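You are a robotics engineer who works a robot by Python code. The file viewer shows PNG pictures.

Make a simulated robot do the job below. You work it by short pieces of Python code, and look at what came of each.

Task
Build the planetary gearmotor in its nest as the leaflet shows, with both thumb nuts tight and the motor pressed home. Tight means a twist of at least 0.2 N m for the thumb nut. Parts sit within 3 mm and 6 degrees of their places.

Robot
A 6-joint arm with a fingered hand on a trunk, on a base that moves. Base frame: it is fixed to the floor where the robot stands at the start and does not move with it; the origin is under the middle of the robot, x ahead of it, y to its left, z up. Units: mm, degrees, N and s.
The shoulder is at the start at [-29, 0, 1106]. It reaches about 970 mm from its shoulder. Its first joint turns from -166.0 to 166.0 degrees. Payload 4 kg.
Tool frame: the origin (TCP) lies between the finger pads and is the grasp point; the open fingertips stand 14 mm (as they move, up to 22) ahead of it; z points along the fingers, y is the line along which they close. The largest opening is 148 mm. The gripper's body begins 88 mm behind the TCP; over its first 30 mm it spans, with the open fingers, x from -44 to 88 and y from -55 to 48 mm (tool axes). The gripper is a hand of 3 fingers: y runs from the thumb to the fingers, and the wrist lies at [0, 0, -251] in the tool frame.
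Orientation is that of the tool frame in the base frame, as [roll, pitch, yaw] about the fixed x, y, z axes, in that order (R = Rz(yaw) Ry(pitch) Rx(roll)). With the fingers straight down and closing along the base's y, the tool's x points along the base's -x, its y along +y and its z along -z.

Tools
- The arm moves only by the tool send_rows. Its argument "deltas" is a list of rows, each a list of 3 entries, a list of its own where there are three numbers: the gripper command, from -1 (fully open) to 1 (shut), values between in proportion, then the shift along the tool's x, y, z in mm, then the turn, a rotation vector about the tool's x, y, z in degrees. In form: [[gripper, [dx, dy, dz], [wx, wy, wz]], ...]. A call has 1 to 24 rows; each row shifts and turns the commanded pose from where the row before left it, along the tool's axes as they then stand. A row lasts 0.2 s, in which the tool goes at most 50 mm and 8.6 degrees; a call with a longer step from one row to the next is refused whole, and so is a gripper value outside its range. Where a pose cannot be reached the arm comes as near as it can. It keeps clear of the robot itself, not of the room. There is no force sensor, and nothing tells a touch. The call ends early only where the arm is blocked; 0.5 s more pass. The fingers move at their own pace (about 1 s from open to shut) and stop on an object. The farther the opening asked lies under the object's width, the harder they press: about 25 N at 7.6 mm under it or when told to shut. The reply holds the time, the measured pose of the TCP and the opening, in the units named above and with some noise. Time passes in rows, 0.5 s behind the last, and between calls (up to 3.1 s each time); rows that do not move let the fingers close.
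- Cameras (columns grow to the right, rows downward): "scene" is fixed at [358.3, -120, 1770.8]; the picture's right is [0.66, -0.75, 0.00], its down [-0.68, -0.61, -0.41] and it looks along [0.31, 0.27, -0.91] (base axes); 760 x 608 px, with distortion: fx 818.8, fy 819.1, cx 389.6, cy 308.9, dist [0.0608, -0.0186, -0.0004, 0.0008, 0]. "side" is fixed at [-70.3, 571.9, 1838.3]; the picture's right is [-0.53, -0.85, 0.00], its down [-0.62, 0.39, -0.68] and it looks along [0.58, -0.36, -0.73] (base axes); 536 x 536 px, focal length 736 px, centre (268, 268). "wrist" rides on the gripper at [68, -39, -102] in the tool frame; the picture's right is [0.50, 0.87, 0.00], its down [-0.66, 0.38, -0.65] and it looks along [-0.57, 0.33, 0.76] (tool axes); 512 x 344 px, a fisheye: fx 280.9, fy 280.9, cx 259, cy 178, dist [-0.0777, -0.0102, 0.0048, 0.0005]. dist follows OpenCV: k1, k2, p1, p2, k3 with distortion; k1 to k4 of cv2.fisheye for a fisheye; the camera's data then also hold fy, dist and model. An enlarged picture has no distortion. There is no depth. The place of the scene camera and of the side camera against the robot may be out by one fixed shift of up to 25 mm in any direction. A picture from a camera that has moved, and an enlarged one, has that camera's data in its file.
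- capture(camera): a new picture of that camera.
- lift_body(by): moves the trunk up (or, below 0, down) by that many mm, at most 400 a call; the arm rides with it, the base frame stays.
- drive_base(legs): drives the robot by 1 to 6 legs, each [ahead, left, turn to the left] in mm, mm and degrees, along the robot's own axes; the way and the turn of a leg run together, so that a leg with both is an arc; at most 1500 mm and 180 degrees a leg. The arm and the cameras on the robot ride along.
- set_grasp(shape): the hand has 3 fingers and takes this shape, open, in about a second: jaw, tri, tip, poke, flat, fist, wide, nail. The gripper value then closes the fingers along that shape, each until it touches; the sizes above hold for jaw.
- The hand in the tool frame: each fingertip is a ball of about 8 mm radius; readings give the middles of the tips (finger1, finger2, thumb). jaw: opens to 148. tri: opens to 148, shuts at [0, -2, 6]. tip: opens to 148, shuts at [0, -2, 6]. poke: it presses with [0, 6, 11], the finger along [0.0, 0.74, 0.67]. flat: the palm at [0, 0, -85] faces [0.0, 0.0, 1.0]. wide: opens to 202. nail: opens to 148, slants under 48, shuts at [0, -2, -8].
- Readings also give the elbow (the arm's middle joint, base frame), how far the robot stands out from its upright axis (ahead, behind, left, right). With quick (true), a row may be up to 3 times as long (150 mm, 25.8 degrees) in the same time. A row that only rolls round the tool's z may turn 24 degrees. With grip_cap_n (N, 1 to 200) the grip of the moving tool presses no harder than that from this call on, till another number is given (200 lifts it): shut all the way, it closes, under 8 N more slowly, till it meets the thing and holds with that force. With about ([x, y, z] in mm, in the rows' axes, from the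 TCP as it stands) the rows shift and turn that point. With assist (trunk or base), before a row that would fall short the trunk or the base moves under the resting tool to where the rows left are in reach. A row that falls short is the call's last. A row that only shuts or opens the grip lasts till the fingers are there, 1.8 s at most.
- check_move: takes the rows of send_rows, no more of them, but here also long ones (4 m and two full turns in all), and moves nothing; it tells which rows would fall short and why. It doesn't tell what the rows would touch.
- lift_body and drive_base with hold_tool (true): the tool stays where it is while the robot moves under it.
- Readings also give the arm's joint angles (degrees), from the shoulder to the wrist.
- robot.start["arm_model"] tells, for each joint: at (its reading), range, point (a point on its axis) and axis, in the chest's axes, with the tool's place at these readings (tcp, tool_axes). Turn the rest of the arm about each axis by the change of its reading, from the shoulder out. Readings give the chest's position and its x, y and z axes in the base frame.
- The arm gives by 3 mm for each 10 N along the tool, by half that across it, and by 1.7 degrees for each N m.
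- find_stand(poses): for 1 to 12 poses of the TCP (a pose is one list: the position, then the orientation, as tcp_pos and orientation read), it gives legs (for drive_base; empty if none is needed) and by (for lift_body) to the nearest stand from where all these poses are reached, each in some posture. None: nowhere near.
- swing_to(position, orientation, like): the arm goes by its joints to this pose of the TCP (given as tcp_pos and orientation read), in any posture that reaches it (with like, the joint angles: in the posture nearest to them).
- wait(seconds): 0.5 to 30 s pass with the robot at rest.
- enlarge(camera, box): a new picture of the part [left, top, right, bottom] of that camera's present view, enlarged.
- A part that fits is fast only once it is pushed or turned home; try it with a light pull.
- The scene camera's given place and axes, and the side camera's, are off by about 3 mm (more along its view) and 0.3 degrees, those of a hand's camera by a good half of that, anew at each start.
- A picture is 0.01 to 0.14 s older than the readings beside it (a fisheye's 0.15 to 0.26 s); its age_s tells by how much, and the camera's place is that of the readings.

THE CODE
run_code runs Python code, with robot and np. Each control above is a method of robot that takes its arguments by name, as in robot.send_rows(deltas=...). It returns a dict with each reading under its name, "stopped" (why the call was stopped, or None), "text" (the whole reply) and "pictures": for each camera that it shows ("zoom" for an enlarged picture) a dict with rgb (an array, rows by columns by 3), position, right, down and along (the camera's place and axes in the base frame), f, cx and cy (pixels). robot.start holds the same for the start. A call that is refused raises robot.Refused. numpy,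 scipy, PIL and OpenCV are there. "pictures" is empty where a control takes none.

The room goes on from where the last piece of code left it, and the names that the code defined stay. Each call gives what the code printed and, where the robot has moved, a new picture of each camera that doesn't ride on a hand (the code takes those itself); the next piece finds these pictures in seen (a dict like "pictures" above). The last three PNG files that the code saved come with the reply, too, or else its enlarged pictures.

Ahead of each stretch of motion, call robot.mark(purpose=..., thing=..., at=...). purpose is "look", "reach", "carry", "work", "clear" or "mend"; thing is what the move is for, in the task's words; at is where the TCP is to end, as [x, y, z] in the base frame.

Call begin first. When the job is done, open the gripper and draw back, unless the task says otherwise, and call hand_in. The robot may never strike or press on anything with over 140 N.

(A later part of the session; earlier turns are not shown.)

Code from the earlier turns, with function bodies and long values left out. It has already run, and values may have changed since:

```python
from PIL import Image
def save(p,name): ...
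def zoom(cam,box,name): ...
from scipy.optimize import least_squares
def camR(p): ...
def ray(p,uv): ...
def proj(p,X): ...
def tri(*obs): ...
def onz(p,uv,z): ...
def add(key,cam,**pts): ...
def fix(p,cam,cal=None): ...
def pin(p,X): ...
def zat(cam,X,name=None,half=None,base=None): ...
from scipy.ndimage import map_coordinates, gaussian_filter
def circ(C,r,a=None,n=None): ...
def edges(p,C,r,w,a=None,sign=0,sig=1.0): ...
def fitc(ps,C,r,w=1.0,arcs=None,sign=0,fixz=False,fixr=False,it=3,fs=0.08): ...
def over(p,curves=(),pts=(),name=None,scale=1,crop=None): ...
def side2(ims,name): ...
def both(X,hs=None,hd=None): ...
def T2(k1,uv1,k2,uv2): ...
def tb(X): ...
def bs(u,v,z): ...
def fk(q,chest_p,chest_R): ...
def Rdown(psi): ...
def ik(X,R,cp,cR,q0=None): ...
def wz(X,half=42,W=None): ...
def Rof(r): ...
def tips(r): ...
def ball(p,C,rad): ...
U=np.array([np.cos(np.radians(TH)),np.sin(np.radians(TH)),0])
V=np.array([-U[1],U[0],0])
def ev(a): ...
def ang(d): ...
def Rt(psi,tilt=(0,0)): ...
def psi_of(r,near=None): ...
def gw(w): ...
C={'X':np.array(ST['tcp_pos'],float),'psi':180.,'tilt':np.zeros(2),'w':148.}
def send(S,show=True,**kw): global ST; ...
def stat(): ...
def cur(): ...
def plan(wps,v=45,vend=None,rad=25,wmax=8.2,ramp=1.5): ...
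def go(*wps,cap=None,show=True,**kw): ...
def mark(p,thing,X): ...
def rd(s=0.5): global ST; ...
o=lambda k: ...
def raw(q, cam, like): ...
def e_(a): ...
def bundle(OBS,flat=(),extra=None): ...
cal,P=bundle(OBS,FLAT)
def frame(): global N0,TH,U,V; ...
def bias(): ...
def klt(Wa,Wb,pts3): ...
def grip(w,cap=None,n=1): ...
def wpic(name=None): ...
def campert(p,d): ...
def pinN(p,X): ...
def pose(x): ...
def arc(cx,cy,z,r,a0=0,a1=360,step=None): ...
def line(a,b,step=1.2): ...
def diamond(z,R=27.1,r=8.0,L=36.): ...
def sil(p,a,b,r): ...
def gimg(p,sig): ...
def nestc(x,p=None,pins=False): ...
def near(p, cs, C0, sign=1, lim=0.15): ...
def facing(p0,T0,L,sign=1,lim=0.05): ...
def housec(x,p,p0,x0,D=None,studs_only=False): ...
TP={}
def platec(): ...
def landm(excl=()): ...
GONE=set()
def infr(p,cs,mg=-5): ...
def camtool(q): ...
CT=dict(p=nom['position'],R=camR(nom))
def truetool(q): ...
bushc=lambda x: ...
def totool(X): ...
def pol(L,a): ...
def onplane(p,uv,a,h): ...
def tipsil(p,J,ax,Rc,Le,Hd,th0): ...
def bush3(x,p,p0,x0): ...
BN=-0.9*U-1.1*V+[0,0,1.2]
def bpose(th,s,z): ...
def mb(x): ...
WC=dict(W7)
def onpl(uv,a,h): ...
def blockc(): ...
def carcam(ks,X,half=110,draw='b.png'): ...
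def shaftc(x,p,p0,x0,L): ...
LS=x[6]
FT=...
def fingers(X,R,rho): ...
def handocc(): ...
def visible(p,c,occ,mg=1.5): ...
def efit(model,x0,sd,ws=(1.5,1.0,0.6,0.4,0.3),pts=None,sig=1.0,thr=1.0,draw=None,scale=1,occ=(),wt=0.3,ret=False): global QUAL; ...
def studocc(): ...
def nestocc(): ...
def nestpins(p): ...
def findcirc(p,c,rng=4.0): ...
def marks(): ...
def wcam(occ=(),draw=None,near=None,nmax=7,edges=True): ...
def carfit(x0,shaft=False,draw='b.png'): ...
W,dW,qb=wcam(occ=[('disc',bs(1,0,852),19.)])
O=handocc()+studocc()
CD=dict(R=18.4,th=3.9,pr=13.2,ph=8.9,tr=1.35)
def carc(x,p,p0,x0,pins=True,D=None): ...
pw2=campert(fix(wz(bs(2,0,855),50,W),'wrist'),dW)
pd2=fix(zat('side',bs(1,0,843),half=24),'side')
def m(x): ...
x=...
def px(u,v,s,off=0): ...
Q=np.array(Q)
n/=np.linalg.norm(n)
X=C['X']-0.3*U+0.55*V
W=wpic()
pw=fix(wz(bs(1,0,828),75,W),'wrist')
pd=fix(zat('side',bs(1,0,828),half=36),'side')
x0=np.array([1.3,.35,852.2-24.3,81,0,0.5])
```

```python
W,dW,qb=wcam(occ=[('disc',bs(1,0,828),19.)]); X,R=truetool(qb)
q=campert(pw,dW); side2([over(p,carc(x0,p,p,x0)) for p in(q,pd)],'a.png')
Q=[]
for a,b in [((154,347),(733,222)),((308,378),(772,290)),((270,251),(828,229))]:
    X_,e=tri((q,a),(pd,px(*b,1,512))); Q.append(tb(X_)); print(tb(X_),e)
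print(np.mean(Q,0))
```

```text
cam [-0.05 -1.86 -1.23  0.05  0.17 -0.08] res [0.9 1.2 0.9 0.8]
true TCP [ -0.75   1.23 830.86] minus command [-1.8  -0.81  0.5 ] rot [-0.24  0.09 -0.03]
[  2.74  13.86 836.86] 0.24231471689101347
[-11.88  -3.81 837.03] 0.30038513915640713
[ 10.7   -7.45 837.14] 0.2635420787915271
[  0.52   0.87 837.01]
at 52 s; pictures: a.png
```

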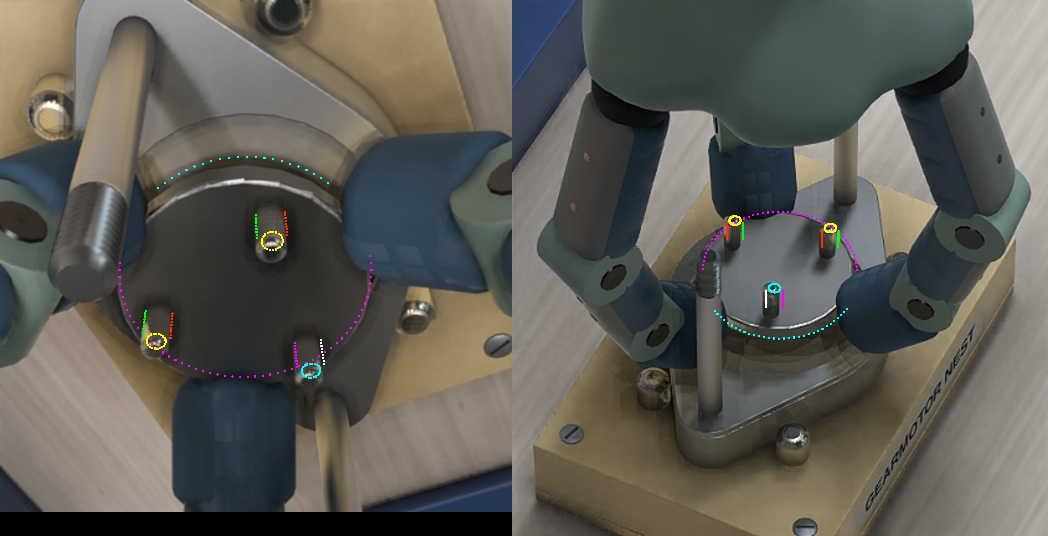

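```python
mark('clear','output carrier',[*C['X'][:2],900])
grip(46); GONE.add('c1')
go({'z':900,'v':35})
mark('reach','yellow planet gear',bs(*TP['y3']))
r=robot.set_grasp(shape='nail'); ST=r; C['w']=148; stat()
g=bs(*TP['y3'])-BN
r=go({'X':np.r_[g[:2],875],'psi':212,'w':30,'v':35,'r':40},{'X':g+[0,0,32],'v':15}); rd()
W=wpic('a.png'); zat('side',C['X']+[0,0,5],'b.png');
```

```text
t=53.5 tb=[ -0.79   2.41 830.8 ] psi=215.0 err(uvz)=[-1.84  0.37  0.44] rot=[-0.    0.   -0.02] w=46.8 q6=-139.8 tips=[[26.5, 16.0, 5.2], [-27.5, 15.3, 5.7], [-0.2, -31.8, 5.6]]
t=54.7 tb=[ -0.42   0.31 899.6 ] psi=215.0 err(uvz)=[-1.47 -1.73 -0.4 ] rot=[ 0.06 -0.08 -0.02] w=46.5 q6=-138.8 tips=[[26.5, 16.0, 5.2], [-27.4, 16.1, 5.6], [-0.2, -31.8, 5.6]]
t=55.6 tb=[ -0.39   0.18 899.2 ] psi=215.0 err(uvz)=[-1.44 -1.86 -0.8 ] rot=[ 0.06 -0.08 -0.02] w=140.9 q6=-138.9 tips=[[70.3, 41.0, 7.3], [-71.1, 39.6, 5.8], [-0.1, -80.6, 5.9]]
t=58.0 tb=[-161.16  -17.55  826.6 ] psi=212.3 err(uvz)=[-2.16 -2.56 -0.9 ] rot=[ 0.16 -0.25  0.28] w=41.2 q6=-107.8 tips=[[20.6, 11.5, -7.7], [-19.9, 11.9, -8.3], [0.1, -25.8, -8.0]]
t=58.6 tb=[-161.16  -17.55  826.7 ] psi=212.3 err(uvz)=[-2.16 -2.56 -0.8 ] rot=[ 0.16 -0.25  0.28] w=31.1 q6=-107.8 tips=[[19.3, 11.8, -7.9], [-20.4, 11.0, -7.6], [-0.2, -22.7, -7.6]]
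at 59 s; pictures: scene, side, a.png, b.png
```

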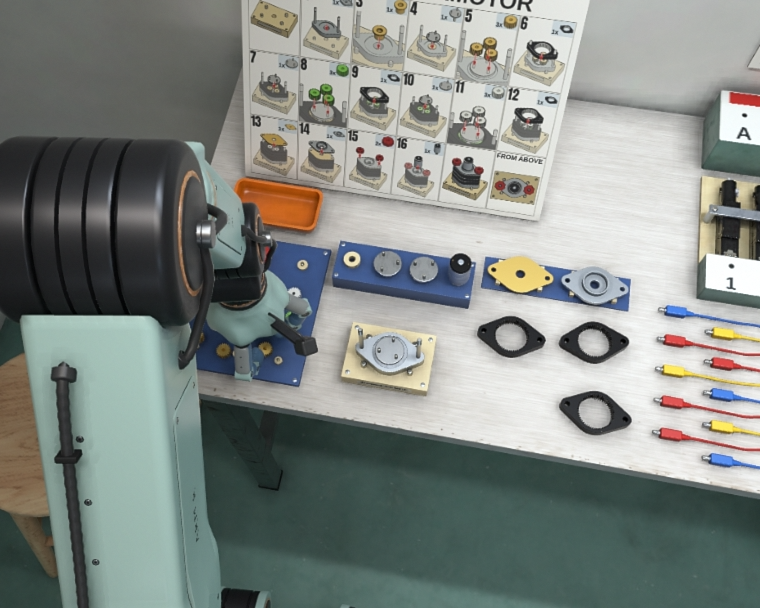

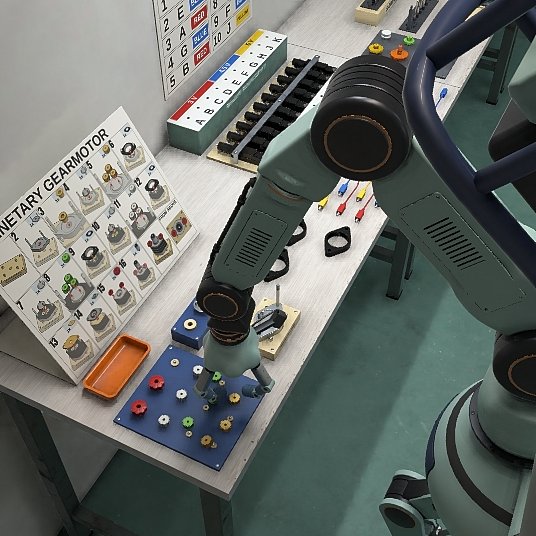

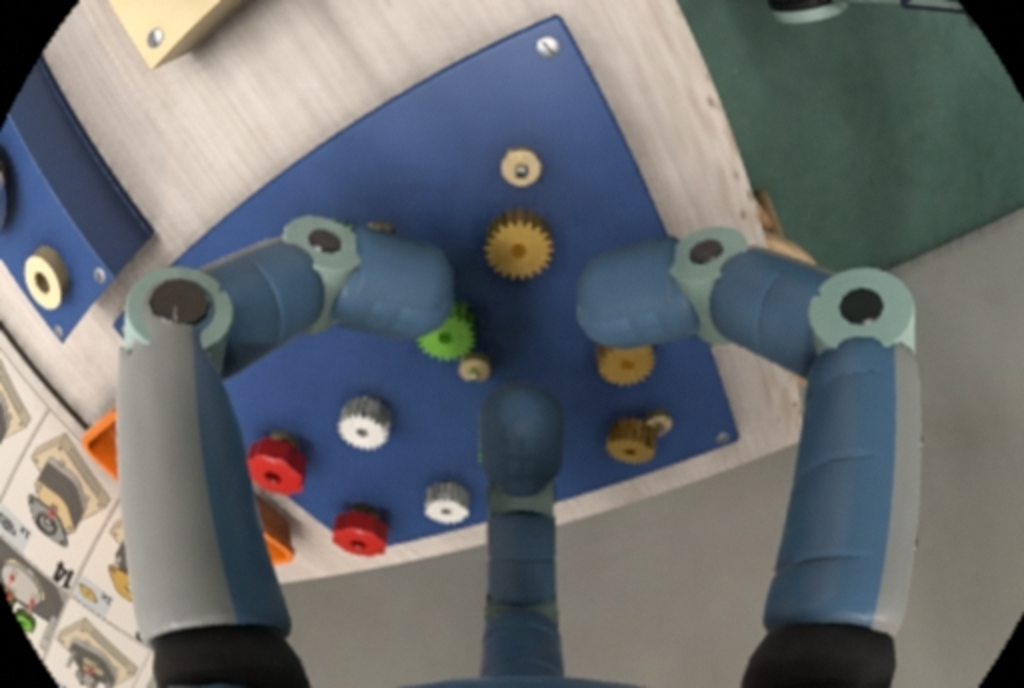

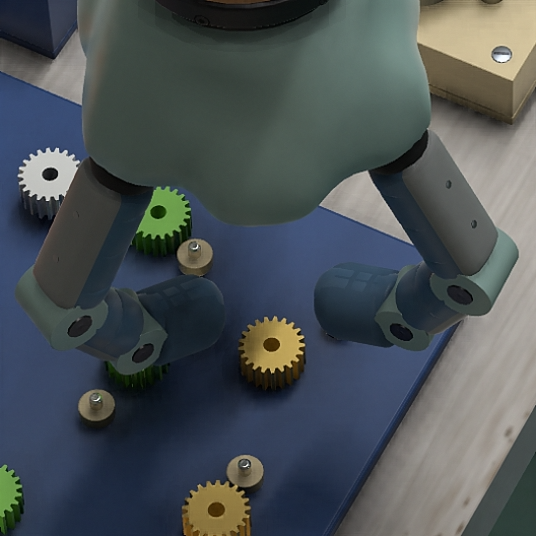

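```python
W=wpic(); t=tips(ST)
ims=[Image.fromarray(wz(t[i],36,W)['rgb']) for i in (1,0)]+[Image.fromarray(zat('side',t[0],half=16)['rgb'])]
side2(ims,'a.png')
ps=fix(zat('scene',bs(0,0,825),half=30),'scene'); x0=np.array([.85,.39,821.4,81]); 
CD.update(R=18.4,th=4.0,pr=13.25,ph=9.0)
over(ps,carc(x0,ps,ps,x0),name='b.png')
```

```text
at 59 s; pictures: a.png, b.png
```

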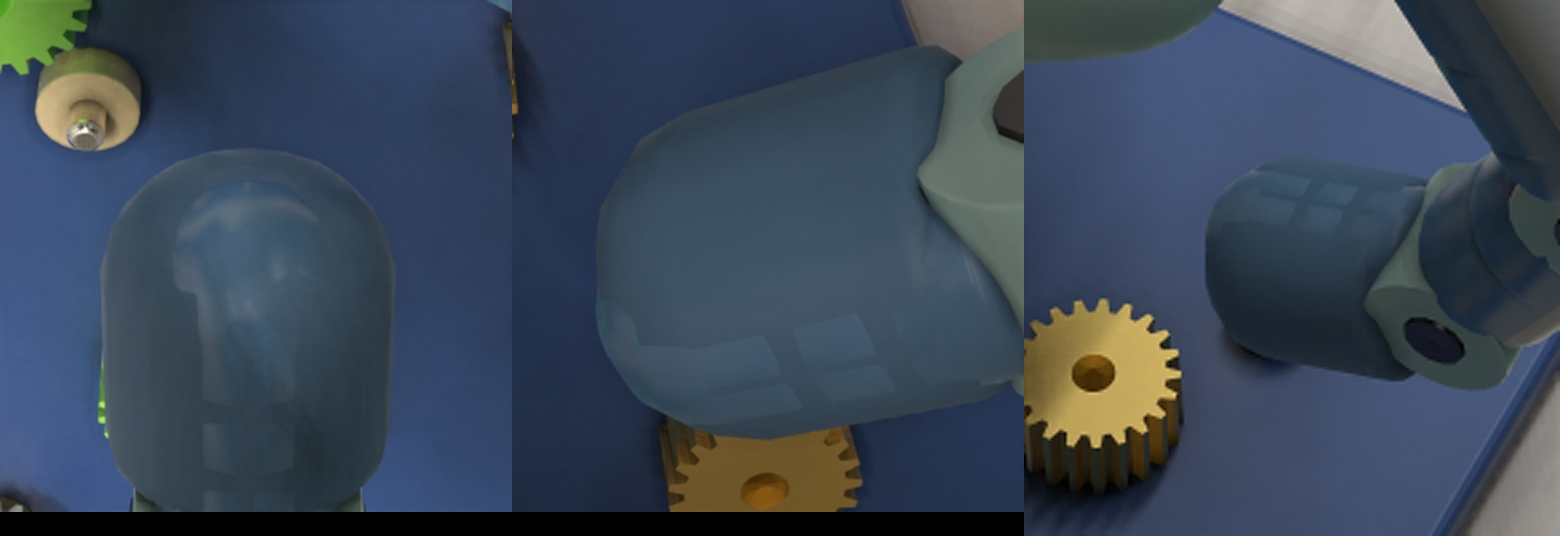

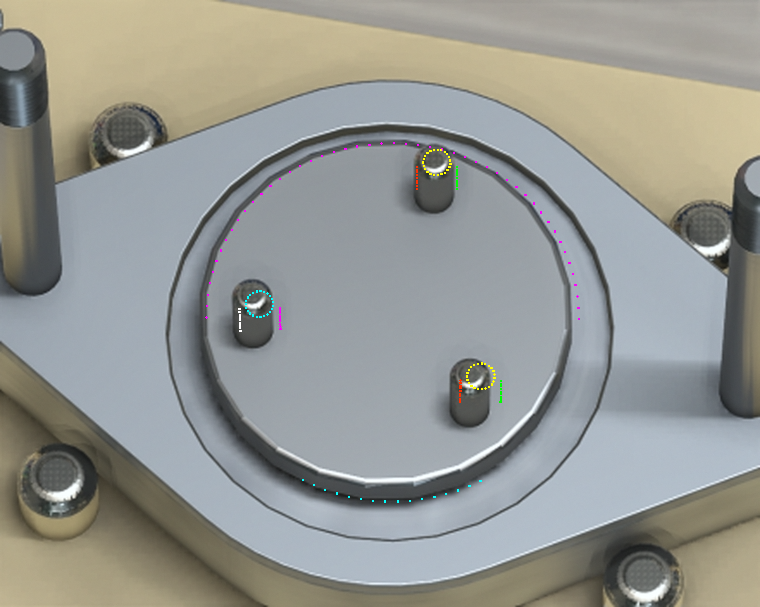

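```python
FT0={k:np.array(v).copy() for k,v in FT.items()}
def fingers(X,R,rho,nail=None):
    caps=[]; nail=(ST['shape']=='nail' and rho<30) if nail is None else nail
    for a,k in((30,'f'),(150,'f'),(-90,'t')):
        if nail: T=np.array([rho,-7.8]); rd_,zd=rho+24,-13.5; rm,zm=np.interp(rho,[12,23],[53,60]),np.interp(rho,[12,23],[-44,-46.5])
        else: rd_,zd,rm,zm=[np.interp(rho,FT['rho'],FT[k][:,j]) for j in range(4)]; T=np.array([rho,6.])
        J=np.array([rd_,zd]);c=T+(J-T)/np.linalg.norm(J-T)*4
        pts=[X+R@(r_*e_(a)+[0,0,z_]) for r_,z_ in(c,J,(rm,zm),(37,-88))]
        caps+=[(pts[0],pts[1],10.4),(pts[1],pts[2],9.8),(pts[2],pts[3],11.)]
    return caps
WC['position']=CT['p']
print('nail joints',onpl((324,240),-90,8.7),onpl((178,302),-90,9.7),onpl((707,251),30,-8.7),onpl((862,306),30,-9.7))
def phase(p,x,n=21,rs=(8.1,8.4,8.7),occ=(),spec=False):
    a=np.arange(0,360,1.); im=gimg(p,0.7); T=pose(x); s=0;ok=np.ones(360,bool)
    for r_ in rs:
        c=T(e_(0)*0+np.c_[r_*np.cos(np.radians(a)),r_*np.sin(np.radians(a)),0*a]); uv=pinN(p,c); ok&=visible(p,c,occ)
        s=s+np.stack([map_coordinates(im[...,k],[uv[:,1],uv[:,0]],order=1) for k in range(3)],-1)/len(rs)
    r0=5.5 if n==21 else 24.; c=T(np.c_[r0*np.cos(np.radians(a)),r0*np.sin(np.radians(a)),0*a]); uv=pinN(p,c)
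    ref=np.median(np.stack([map_coordinates(im[...,k],[uv[:,1],uv[:,0]],order=1) for k in range(3)],-1)[ok],axis=0)
    d=-np.minimum(np.linalg.norm(s-ref,axis=1),25); d=d-gaussian_filter(d,360/n,mode='wrap'); d=d*ok
    F=lambda k:(d*np.exp(1j*k*np.radians(a))).sum()/ok.sum()
    if spec: print([(k,round(abs(F(k)),1)) for k in range(n-3,n+4)])
    return (np.degrees(np.angle(F(n)))/n+x[3])%(360/n),abs(F(n))
def gearc(x,teeth=True):
    T=pose(x); cs=[T(arc(0,0,0,2.3))]
    if teeth:
        pr=[(7.45,-6.2),(7.9,-5.2),(8.4,-4.0),(9.1,-2.1),(9.12,0),(9.1,2.1),(8.4,4.0),(7.9,5.2),(7.45,6.2),(7.42,8.57)]
        cs.append(T(np.array([r_*e_(k*360/21+a) for k in range(21) for r_,a in pr])))
    return cs
W,dW,qb=wcam(); X,R=truetool(qb)
pw=campert(fix(wz(bs(*TP['y3']),42,W),'wrist'),dW); pd=fix(zat('side',bs(*TP['y3']),half=20),'side')
x0=np.r_[TP['y3'],0]; print(phase(pw,x0,spec=True),phase(pd,x0,spec=True)); x0[3]=phase(pd,x0)[0]
x=efit(lambda x:[(p,gearc(x)) for p in(pw,pd)],x0,[1,1,1,2],ws=(.6,.4,.3),draw='a.png',scale=1.3); print(x,QUAL); GY=x
```

```text
nail joints [ 47.51 -17.77] [ 62.5 -47.7] [ 41.73 -16.87] [ 59.37 -46.49]
cam [ 0.48 -0.6  -1.74  0.31  0.2  -0.07] res [0.8 0.8 4.3 1.  2.3 1.3 0.3]
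true TCP [-161.22  -17.54  826.03] minus command [-2.22 -2.55 -1.47] rot [-0.06  0.01  0.18]
[(18, np.float64(0.1)), (19, np.float64(1.0)), (20, np.float64(1.1)), (21, np.float64(2.5)), (22, np.float64(1.4)), (23, np.float64(0.6)), (24, np.float64(0.4))]
[(18, np.float64(0.2)), (19, np.float64(0.7)), (20, np.float64(1.0)), (21, np.float64(2.8)), (22, np.float64(1.9)), (23, np.float64(0.9)), (24, np.float64(0.6))]
(np.float64(4.928498837020148), np.float64(2.4829879726474617)) (np.float64(3.692511098712287), np.float64(2.7851828065854782))
[-159.98  -16.1   796.41    4.48] [(251, 0.75), (251, 0.77)]
at 59 s; pictures: a.png
```

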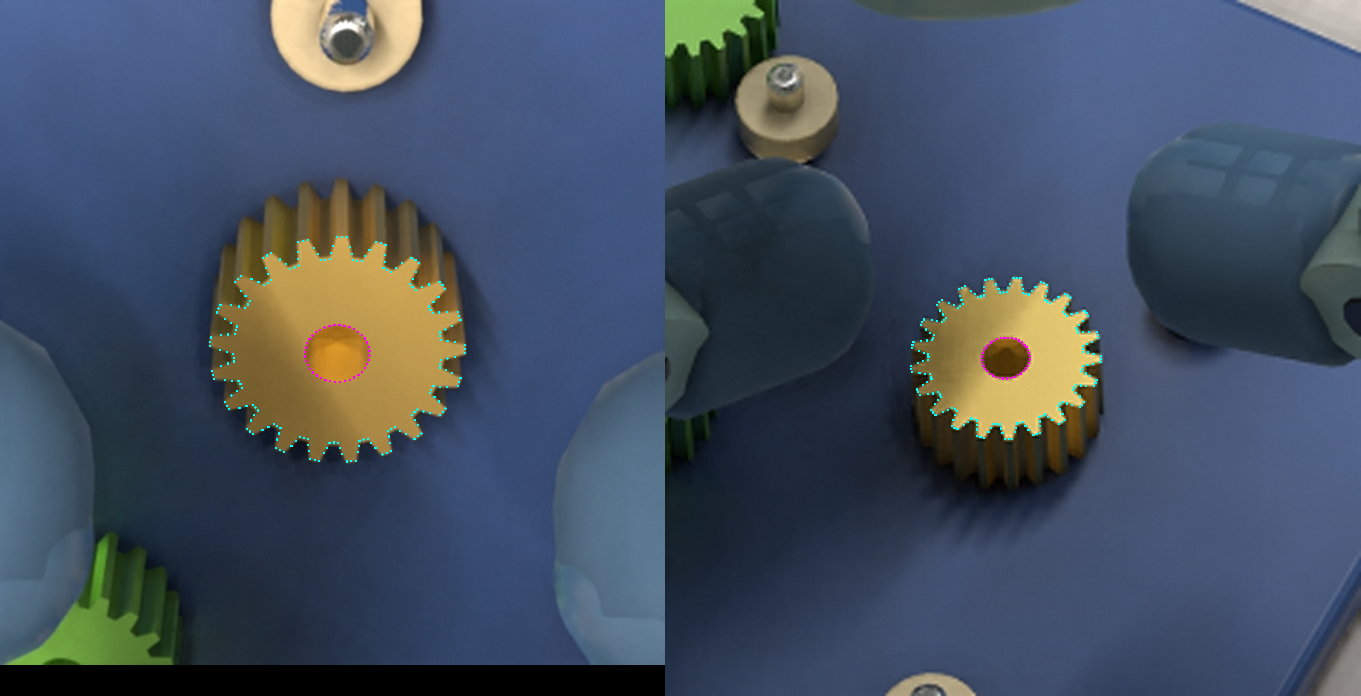

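```python
CT['p']=CT['p']-1.0*e_(-30); X,R=truetool(qb)
Xt=C['X']+(bs(GY[0],GY[1],787.0)-X)
go({'X':Xt+[0,0,24],'v':10,'r':4},{'X':Xt+[0,0,7],'v':10,'r':1},{'X':Xt,'v':3})
W,dW,qb=wcam(); X,R=truetool(qb)
pw=campert(fix(wz(bs(*TP['y3']),80,W),'wrist'),dW); pd=fix(zat('side',bs(*TP['y3']),half=36),'side')
side2([over(p,gearc(GY),scale=1.2) for p in(pw,pd)],'a.png')
```

```text
true TCP [-160.34  -18.    826.03] minus command [-1.34 -3.01 -1.47] rot [-0.06  0.01  0.18]
t=60.3 tb=[-160.39  -14.16  788.1 ] psi=212.3 err(uvz)=[-1.75 -1.07 -0.37] rot=[ 0.16 -0.25  0.28] w=31.0 q6=-107.1 tips=[[19.3, 11.8, -7.9], [-20.2, 12.0, -7.7], [-0.2, -22.7, -7.6]]
cam [-0.03 -0.41 -2.02  0.3   0.14 -0.04] res [0.6 1.3 0.4 0.6 7.1 2.7]
true TCP [-159.94  -14.96  788.3 ] minus command [-1.3  -1.88 -0.17] rot [-0.03  0.03  0.18]
at 60 s; pictures: scene, side, a.png
```

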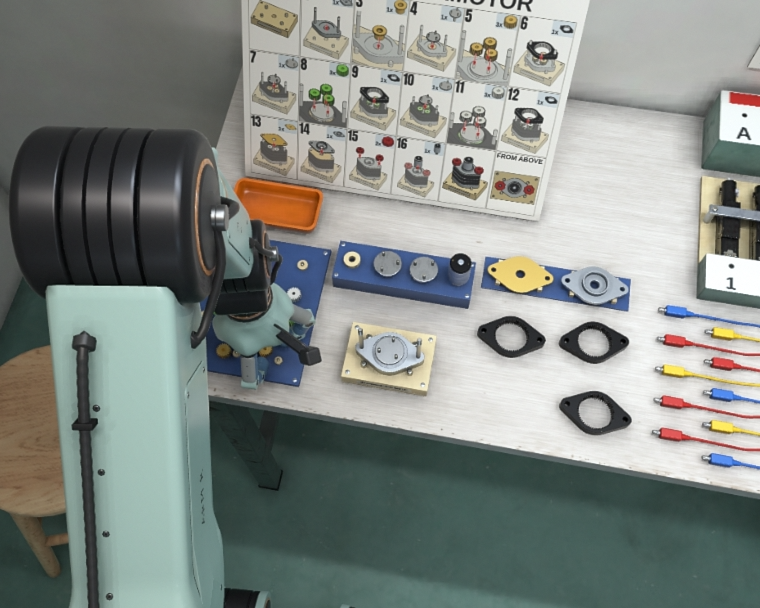

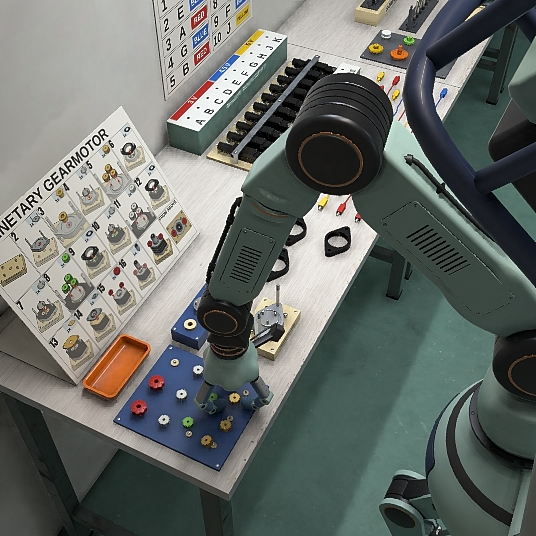

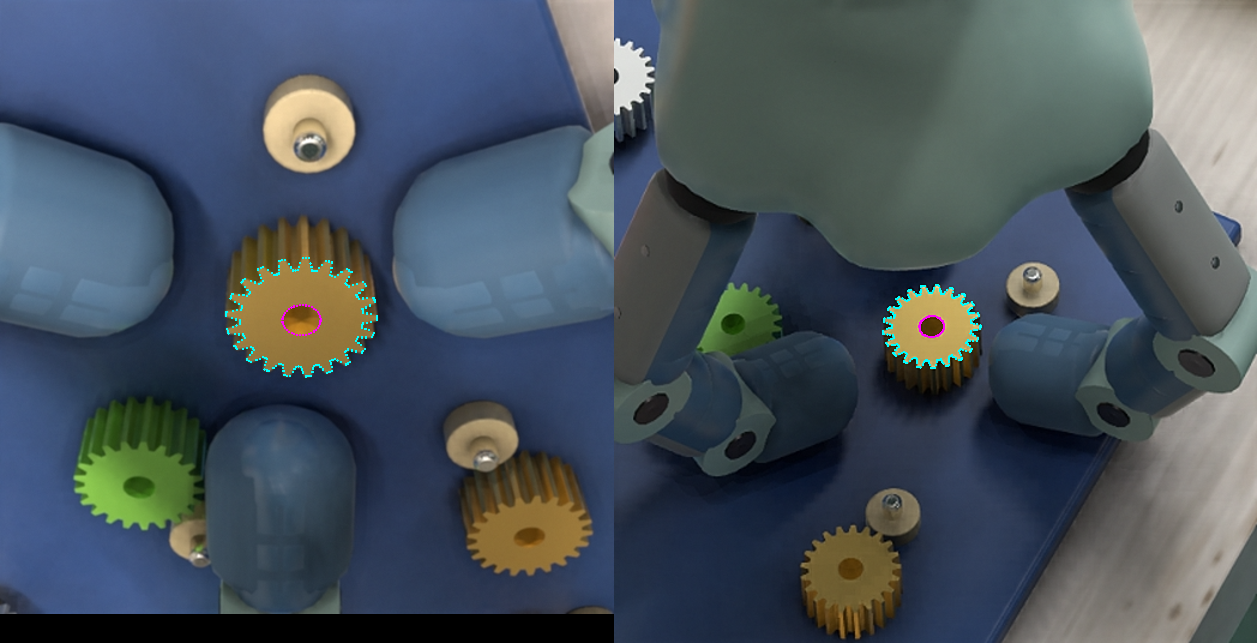

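```python
go({'X':C['X']+1.3*ev(242)-[0,0,0.8],'v':3}); grip(0,cap=4)
def gearfit(x0,pw,pd,draw='a.png',occ=None,sd=(1.5,1.5,1.5,3,3,3),scale=1.2,ph=True):
    O=handocc()+studocc() if occ is None else occ; x0=np.r_[x0,np.zeros(6-len(x0))]; ps=[p for p in(pw,pd) if p is not None]
    obs=[]
    for p in ps:
        c=pose(x0)(arc(0,0,0,2.3))
        if visible(p,c,O,0).mean()>0.7: sh,sc,_=findcirc(p,c,2.5); obs.append((p,pinN(p,c).mean(0)+sh))
    s=least_squares(lambda y:np.concatenate([(pinN(p,bs(*y)[None])[0]-uv)/2 for p,uv in obs]+[(y-x0[:3])/[1.5,1.5,0.7]]),x0[:3]); x0[:3]=s.x
    if ph: x0[3]=phase(ps[0],x0,occ=O)[0]
    x=efit(lambda x:[(p,gearc(x)) for p in ps],x0,sd,ws=(.6,.5,.4,.3,.25),draw=draw,scale=scale,occ=[t for t in O]); print('gear',x,QUAL); return x
W,dW,qb=wcam(); X,R=truetool(qb)
pw=campert(fix(wz(bs(*TP['y3']),50,W),'wrist'),dW); pd=fix(zat('side',bs(*TP['y3']),half=24),'side')
x=gearfit(GY,pw,pd,occ=[]); print('in tool',R.T@(bs(*x[:3])-X))
```

```text
t=61.0 tb=[-159.45  -14.73  787.6 ] psi=212.3 err(uvz)=[-0.2  -0.49 -0.07] rot=[ 0.16 -0.25  0.28] w=31.0 q6=-107.0 tips=[[19.3, 11.8, -7.9], [-20.2, 12.0, -7.7], [-0.2, -22.7, -7.6]]
t=62.3 tb=[-159.51  -14.81  787.6 ] psi=212.3 err(uvz)=[-0.25 -0.58 -0.07] rot=[ 0.16 -0.25  0.28] w=13.5 q6=-107.0 tips=[[12.0, 6.9, -7.9], [-11.8, 5.9, -8.1], [1.1, -15.3, -7.9]]
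cam [-1.04 -1.12 -1.66  0.32  0.03 -0.16] res [ 0.8 13.4  0.9  0.6  6.   0.8  3. ]
true TCP [-159.59  -16.56  786.96] minus command [-0.34 -2.33 -0.71] rot [0.07 0.08 0.17]
gear [-159.48  -15.02  796.72    4.59    0.13    0.24] [(251, 0.64), (251, 0.63)]
in tool [-1.26 -0.91 -9.76]
at 62 s; pictures: scene, side, a.png
```

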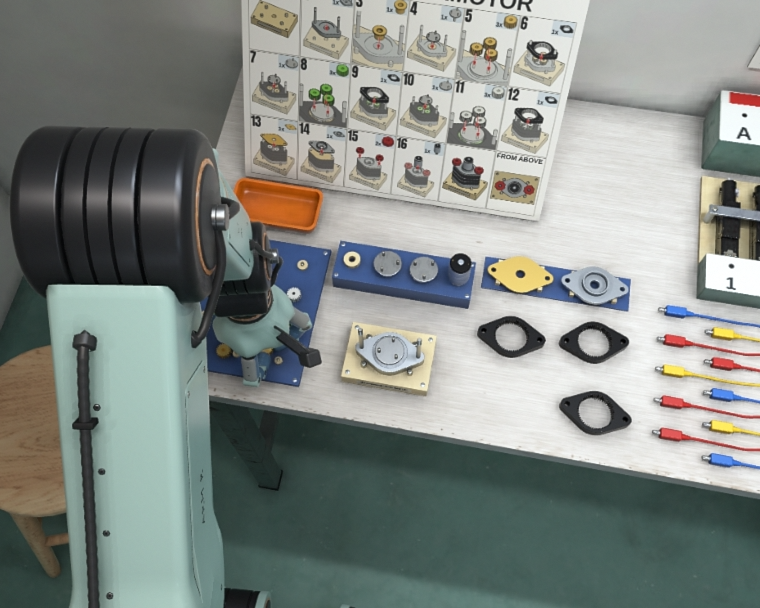

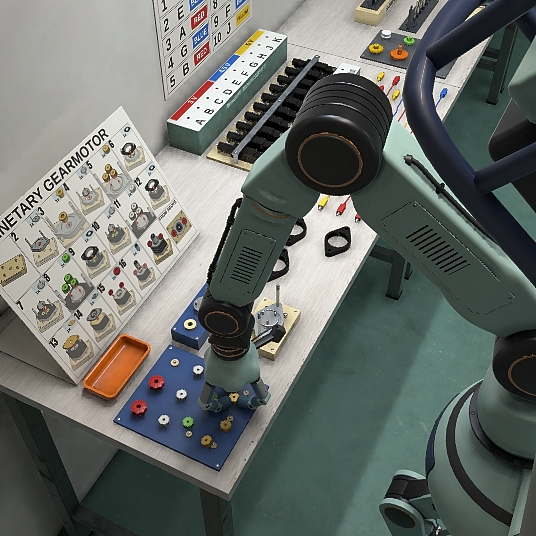

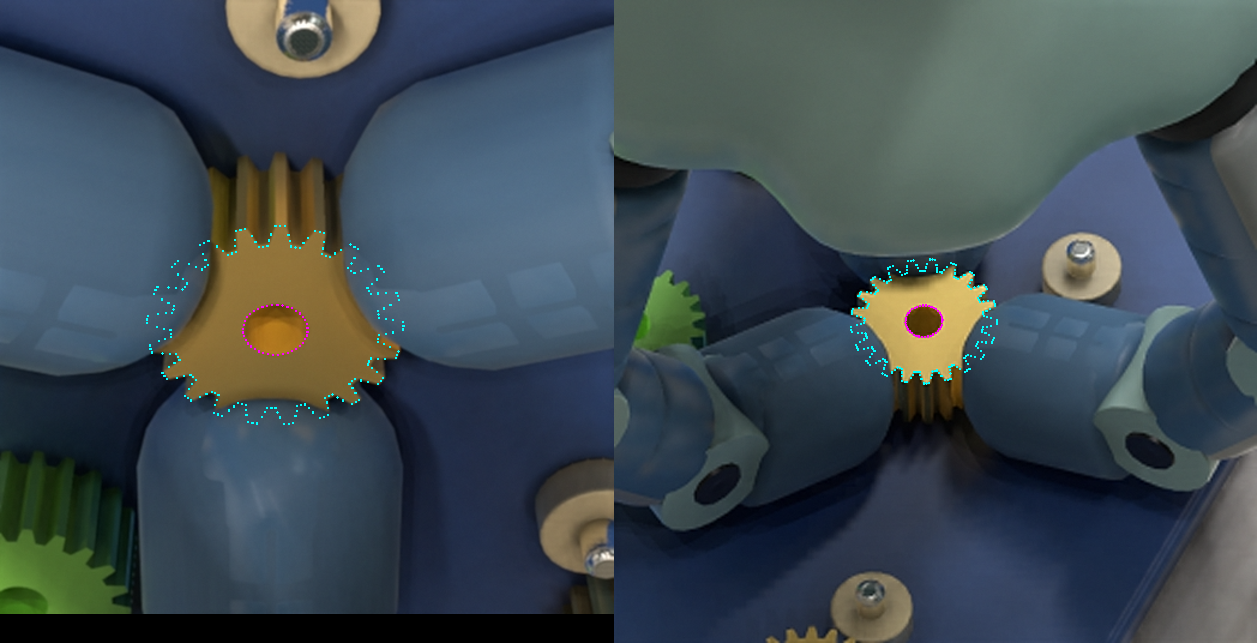

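```python
GIN=dict(t=R.T@(bs(*x[:3])-X),ph=x[3]-C['psi'])
ps=fix(zat('scene',bs(0,0,825),half=30),'scene')
PIN=np.array([tb(onz(ps,uv,830.4)) for uv in[(435,160),(253,298),(469,376)]]); print(PIN,PIN.mean(0),np.degrees(np.arctan2(*(PIN-PIN.mean(0))[:,[1,0]].T)),np.linalg.norm(PIN-PIN.mean(0),axis=1))
RD=dict(R=26.8,r=7.7,t=13.5,hr=3.45)
def ringc(x,p,p0,x0,D=None,bottom=True):
    D=D or RD;T=pose(x);T0=pose(x0);base=diamond(0,26.8,7.7);t=np.gradient(base,axis=0);nrm=np.c_[t[:,1],-t[:,0],0*t[:,0]];nrm/=np.linalg.norm(nrm,axis=1)[:,None]+1e-9
    b=base+nrm*(D['R']-26.8)
    cs=[T(b[i]-[0,0,.2]) for i in facing(p0,T0,base,-1,0.05)]
    if bottom: cs+=[T(b[i]-[0,0,D['t']-.2]) for i in facing(p0,T0,base,1,0.1)]
    return cs+[T(arc(0,0,0,3.45)*D['hr']/3.45+[s*36,0,0]) for s in(1,-1)]
RG={}
for k in('r1','r2','r3'):
    a,b=P[k+'L'],P[k+'R']; x0=np.r_[tb((a+b)/2),ang(b-a)]; pp_=both((a+b)/2,50,40)
    xx=efit(lambda x:[(p,ringc(x[:4],p,p,x0,dict(RD,R=x[4],t=x[5],hr=x[6]))) for p in pp_],np.r_[x0,26.8,13.5,3.45],[1,1,1,1,.5,1,.3],ws=(1.2,.8,.5,.3),draw='a.png' if k=='r1' else None); RG[k]=xx[:4]
    # teeth: silhouette of the near side against the table
    p=pp_[0]; aa=np.arange(0,360,.5); c=pose(xx[:4])(np.c_[21.4*np.cos(np.radians(aa)),21.4*np.sin(np.radians(aa)),0*aa]); uv=pinN(p,c)
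    g=-map_coordinates(gimg(p,.7).sum(-1),[uv[:,1],uv[:,0]],order=1); g-=gaussian_filter(g,14,mode='wrap'); ok=np.cos(np.radians(aa+xx[3]-ang(p['position']-c.mean(0))))>0.5
    F=lambda n:(g*ok*np.exp(1j*n*np.radians(aa))).sum()/ok.sum()
    print(k,xx,QUAL,[(n,round(abs(F(n)))) for n in(50,52,53,54,55,56,58)],'tooth at',np.degrees(np.angle(F(54)))/54)
```

```text
[[  2.7   13.74 830.4 ]
 [-12.26  -3.79 830.4 ]
 [ 10.    -8.06 830.4 ]] [  0.15   0.63 830.4 ] [  78.98 -160.4   -41.41] [13.36 13.17 13.14]
r1 [150.2   60.08 794.45  -0.02  26.97  13.22   3.53] [(266, 0.87), (240, 0.47)] [(50, 6), (52, 18), (53, 42), (54, 60), (55, 62), (56, 46), (58, 4)] tooth at 3.28457343424057
r2 [256.09  71.17 794.28   9.17  27.    13.08   3.53] [(268, 0.87), (263, 0.4)] [(50, 10), (52, 19), (53, 45), (54, 63), (55, 64), (56, 46), (58, 7)] tooth at 3.2915900629397816
r3 [264.95 -23.38 794.35  -5.84  27.02  13.02   3.55] [(266, 0.84), (240, 0.88)] [(50, 9), (52, 15), (53, 41), (54, 60), (55, 62), (56, 45), (58, 7)] tooth at 3.244135916595534
at 62 s; pictures: a.png
```

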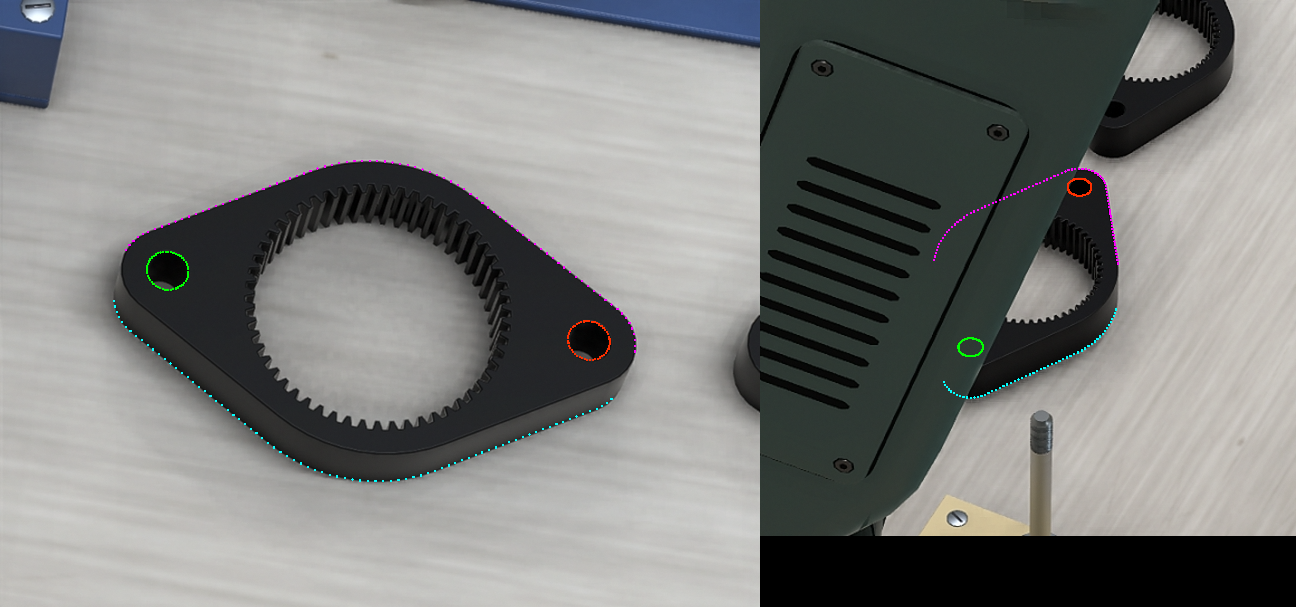

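```python
RD.update(R=27.0,t=13.05,hr=3.52)
def segd(a,b,c,d,n=14):
    A=np.linspace(a,b,n); cd=d-c; t=np.clip((A-c)@cd/(cd@cd),0,1); return np.linalg.norm(A-(c+t[:,None]*cd),axis=1).min()
def studclear(X,psi,rho,nail):
    caps=fingers(X,Rt(psi),rho,nail); return min(segd(a,b,s[1],s[2])-r-3 for a,b,r in caps for s in studocc())
def minh(pin,psi,gears,pins,zt,gz=-9.5,rho=14.1,rc=8.0):
    """lowest height of the held gear over its seat"""
    for h in np.arange(0,12,.25):
        X=bs(pin[0],pin[1],zt+h+gz); caps=fingers(X,Rt(psi),rho,True); ok=True
        for a,b,r in caps[::3]:
            A=tb(np.linspace(a+(a-b)/np.linalg.norm(a-b)*1.8,b,12))
            for o,rr in [(g,9.0) for g in gears]+[(g,2.0) for g in pins]:
                dr=np.maximum(np.linalg.norm(A[:,:2]-o[:2],axis=1)-rr,0); dz=np.maximum(A[:,2]-zt,0)
                if np.hypot(dr,dz).min()<rc: ok=False
        if ok: return h
for i in range(3):
    print('pin',i,PIN[i]); o=[j for j in range(3) if j!=i]
    for psi in np.arange(130,250,8.57)+4.3:
        sc=min(studclear(bs(*PIN[i][:2],821.1+h),psi,rho,True) for h in(2,8,20) for rho in(14,20))
        if sc>-1: print('  psi %.0f stud %.1f'%(psi,sc),'h first',minh(PIN[i],psi,[],PIN[o],830.6),'second',[(j,minh(PIN[i],psi,[PIN[j]],[PIN[k] for k in o if k!=j],830.6)) for j in o],'third',minh(PIN[i],psi,PIN[o],[],830.6))
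```

```text
pin 0 [  2.7   13.74 830.4 ]
  psi 186 stud 3.4 h first 6.75 second [(1, np.float64(9.25)), (2, np.float64(6.75))] third 9.25
  psi 194 stud 8.1 h first 2.5 second [(1, np.float64(9.25)), (2, np.float64(8.0))] third 9.25
  psi 203 stud 12.2 h first 1.0 second [(1, np.float64(8.25)), (2, np.float64(9.0))] third 9.0
  psi 211 stud 15.8 h first 6.75 second [(1, np.float64(6.75)), (2, np.float64(9.25))] third 9.25
  psi 220 stud 12.3 h first 8.0 second [(1, np.float64(8.0)), (2, np.float64(9.25))] third 9.25
  psi 229 stud 7.3 h first 8.25 second [(1, np.float64(8.25)), (2, np.float64(9.25))] third 9.25
  psi 237 stud 1.9 h first 8.0 second [(1, np.float64(8.0)), (2, np.float64(9.25))] third 9.25
pin 1 [-12.26  -3.79 830.4 ]
  psi 143 stud -0.5 h first 0.0 second [(0, np.float64(8.25)), (2, np.float64(9.0))] third 9.0
  psi 151 stud 2.3 h first 6.5 second [(0, np.float64(6.5)), (2, np.float64(9.25))] third 9.25
  psi 160 stud 4.9 h first 8.0 second [(0, np.float64(8.0)), (2, np.float64(9.25))] third 9.25
  psi 169 stud 0.5 h first 8.5 second [(0, np.float64(8.5)), (2, np.float64(9.25))] third 9.25
pin 2 [ 10.    -8.06 830.4 ]
  psi 134 stud 6.0 h first 2.75 second [(0, np.float64(8.0)), (1, np.float64(9.25))] third 9.25
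  psi 143 stud 9.2 h first 1.0 second [(0, np.float64(9.0)), (1, np.float64(8.25))] third 9.0
  psi 151 stud 6.5 h first 6.75 second [(0, np.float64(9.25)), (1, np.float64(6.75))] third 9.25
  psi 160 stud 3.4 h first 8.0 second [(0, np.float64(9.25)), (1, np.float64(8.0))] third 9.25
  psi 169 stud -0.1 h first 8.25 second [(0, np.float64(9.25)), (1, np.float64(8.25))] third 9.25
  psi 246 stud -0.5 h first 7.0 second [(0, np.float64(7.0)), (1, np.float64(9.25))] third 9.25
  psi 254 stud 6.0 h first 2.75 second [(0, np.float64(8.0)), (1, np.float64(9.25))] third 9.25
at 62 s; pictures: none, as the robot has not moved
```

```python
GONE.add('y3')
def gear_cmd(pin,top,psi,bias,tilt=(0,0)):  # command that puts the held gear's top centre there
    return bs(pin[0],pin[1],top)-Rt(psi,tilt)@GIN['t']-bias
BN=-0.8*U-1.0*V+[0,0,0.6]
GIN['t']=np.array([-0.4,-0.9,-9.5])
tg=gear_cmd(PIN[1],830.6+13.5,151.4,BN)
mark('carry','yellow planet gear',tg-[0,0,7])
go({'dz':10,'v':8,'r':3},{'z':893,'v':30,'r':45},{'X':np.r_[tg[:2],893],'psi':151.4,'v':35,'r':10},{'X':tg,'v':18})
def pintops(q,pins,name=None,half=42):
    pass
def look_gear(x0,occ=(),half=62):
    W,dW,qb=wcam(occ=[('disc',bs(*x0[:3]),9.5)]+list(occ)); X,R=truetool(qb)
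    g0=tb(X+R@GIN['t'])
    pw=campert(fix(wz(bs(g0[0]*.6,g0[1]*.6,g0[2]-5),half,W),'wrist'),dW); pd=fix(zat('side',bs(*g0)-[0,0,5],half=26),'side')
    return X,R,g0,pw,pd
X,R,g0,pw,pd=look_gear(np.r_[PIN[1][:2],844])
x=gearfit(np.r_[g0,0],pw,pd,draw=None); print('in tool',R.T@(bs(*x[:3])-X))
pc=[pose(q)(arc(0,0,0,1.35)) for q in PIN]
side2([over(p,gearc(x)+pc,scale=1.4) for p in(pw,pd)],'a.png')
```

```text
t=65.9 tb=[-13.92  -4.6  833.4 ] psi=151.4 err(uvz)=[-1.48 -1.89 -0.6 ] rot=[ 0.03 -0.36 -0.02] w=13.6 q6=-73.3 tips=[[11.7, 7.2, -9.2], [-11.8, 5.7, -8.5], [1.1, -15.3, -7.9]]
cam [ 1.56  0.61 -1.48  0.07  0.2  -0.21] res [3.6 0.9 1.8 1.  0.8 0.9 0.9]
true TCP [-14.73  -5.09 833.69] minus command [-2.29 -2.38 -0.31] rot [-0.17 -0.24 -0.14]
gear [-12.36  -4.51 844.03  11.16   1.07   5.73] [(165, 0.73), (0, 0)]
in tool [ -1.64  -1.86 -10.32]
at 66 s; pictures: scene, side, a.png
```

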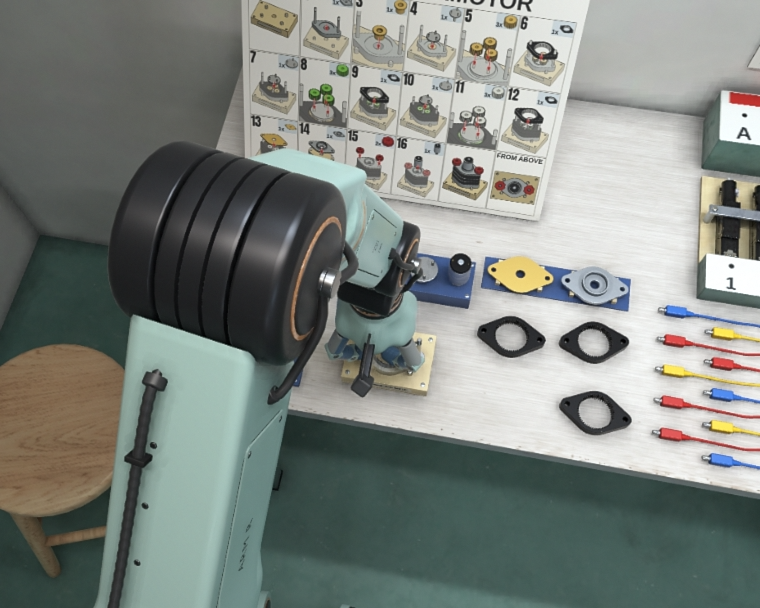

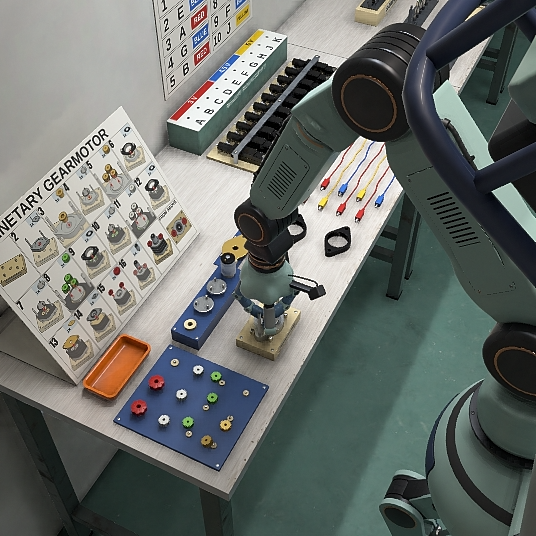

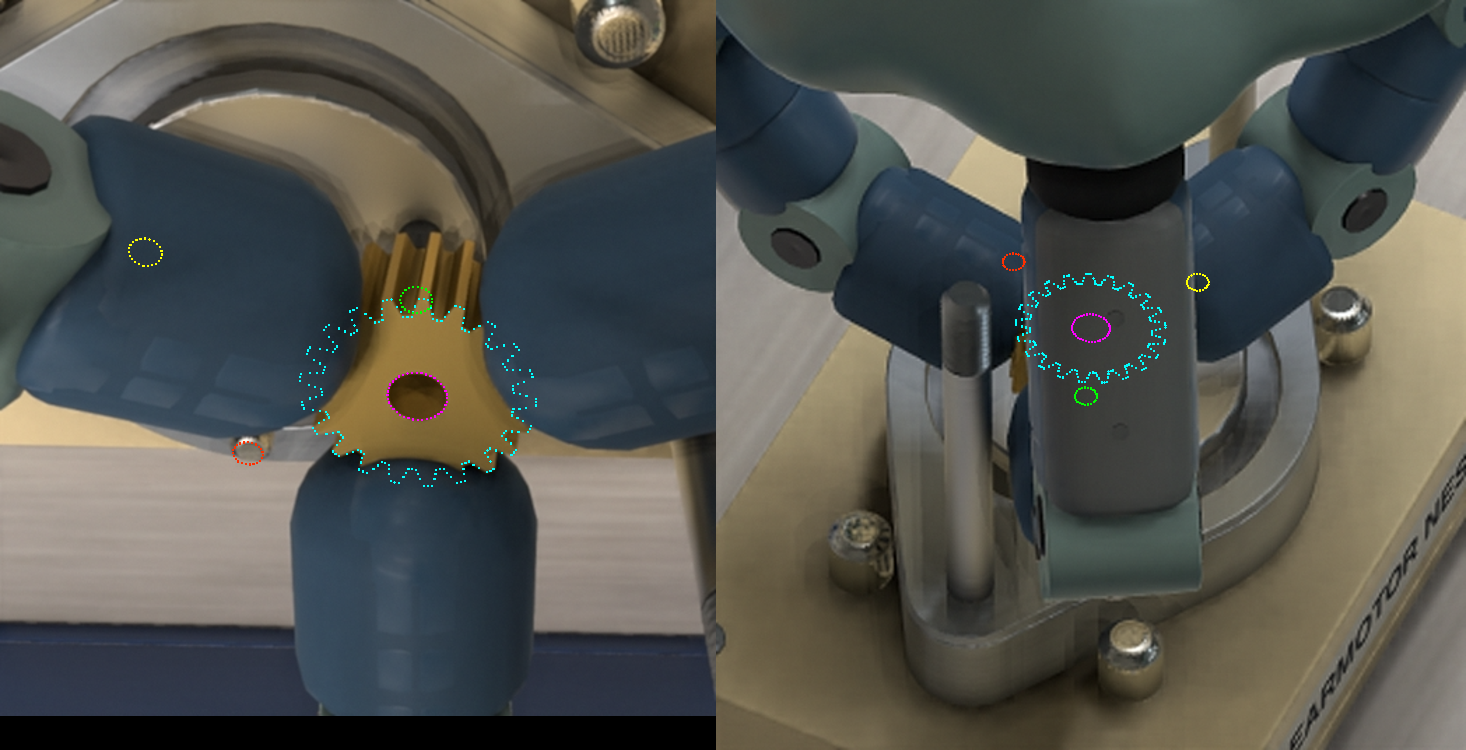

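```python
GP=[(7.45,-6.2),(7.9,-5.2),(8.4,-4.0),(9.1,-2.1),(9.12,0),(9.1,2.1),(8.4,4.0),(7.9,5.2),(7.45,6.2),(7.42,8.57)]
GH=9.1
def gear3(x,p0,x0):
    T=pose(x); cs=gearc(x); a0=ang(p0['position']-bs(*x0[:3]))-x0[3]
    for k in range(21):
        a=k*360/21; d=(a-a0+180)%360-180
        if abs(d)<50:
            cs+=[T(np.linspace(9.1*e_(a+s*2.1)-[0,0,1],9.1*e_(a+s*2.1)-[0,0,GH-.6],10)) for s in(1,-1)]
            cs.append(T(np.array([r_*e_(a+b)-[0,0,GH] for r_,b in[(9.11,-1.6),(9.12,-.5),(9.12,.5),(9.11,1.6)]])))
    return cs
def gearfit3(x0,ps,draw='a.png',scale=1.4,extra=()):
    O=handocc()+studocc()
    x=efit(lambda x:[(p,gear3(x,p,x0)) for p in ps],x0,(1.5,1.5,1.5,3,5,5),ws=(.35,.3,.25,.2),occ=O,thr=.7)
    print('gear',x,QUAL,'bottom',tb(pose(x)([0,0,-GH])))
    if draw: side2([over(p,[c[v] for c in gear3(x,p,x0) for v in[visible(p,c,O,-1)] if v.any()]+list(extra),scale=scale) for p in ps],draw)
    return x
W,dW,qb=wcam(occ=[('disc',bs(*x[:3]),9.5)]); X,R=truetool(qb)
pw=campert(fix(wz(bs(*x[:3])-[0,0,3],36,W),'wrist'),dW); ps=fix(zat('scene',bs(*x[:3]),half=25),'scene')
x3=gearfit3(x,[pw],scale=1.8,extra=pc+[pose([*PIN[1][:2],821.4])(arc(0,0,0,2))]); over(ps,gear3(x3,ps,x3)+pc,name='b.png')
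```

```text
cam [ 1.55  0.61 -1.48  0.06  0.2  -0.21] res [3.9 0.9 1.8 1.1 0.8 0.9 0.9]
true TCP [-14.74  -5.09 833.7 ] minus command [-2.29 -2.38 -0.3 ] rot [-0.17 -0.25 -0.14]
gear [-12.36  -4.62 844.13  11.35   0.97   6.26] [(240, 0.88)] bottom [-13.35  -4.47 835.08]
at 66 s; pictures: a.png, b.png
```

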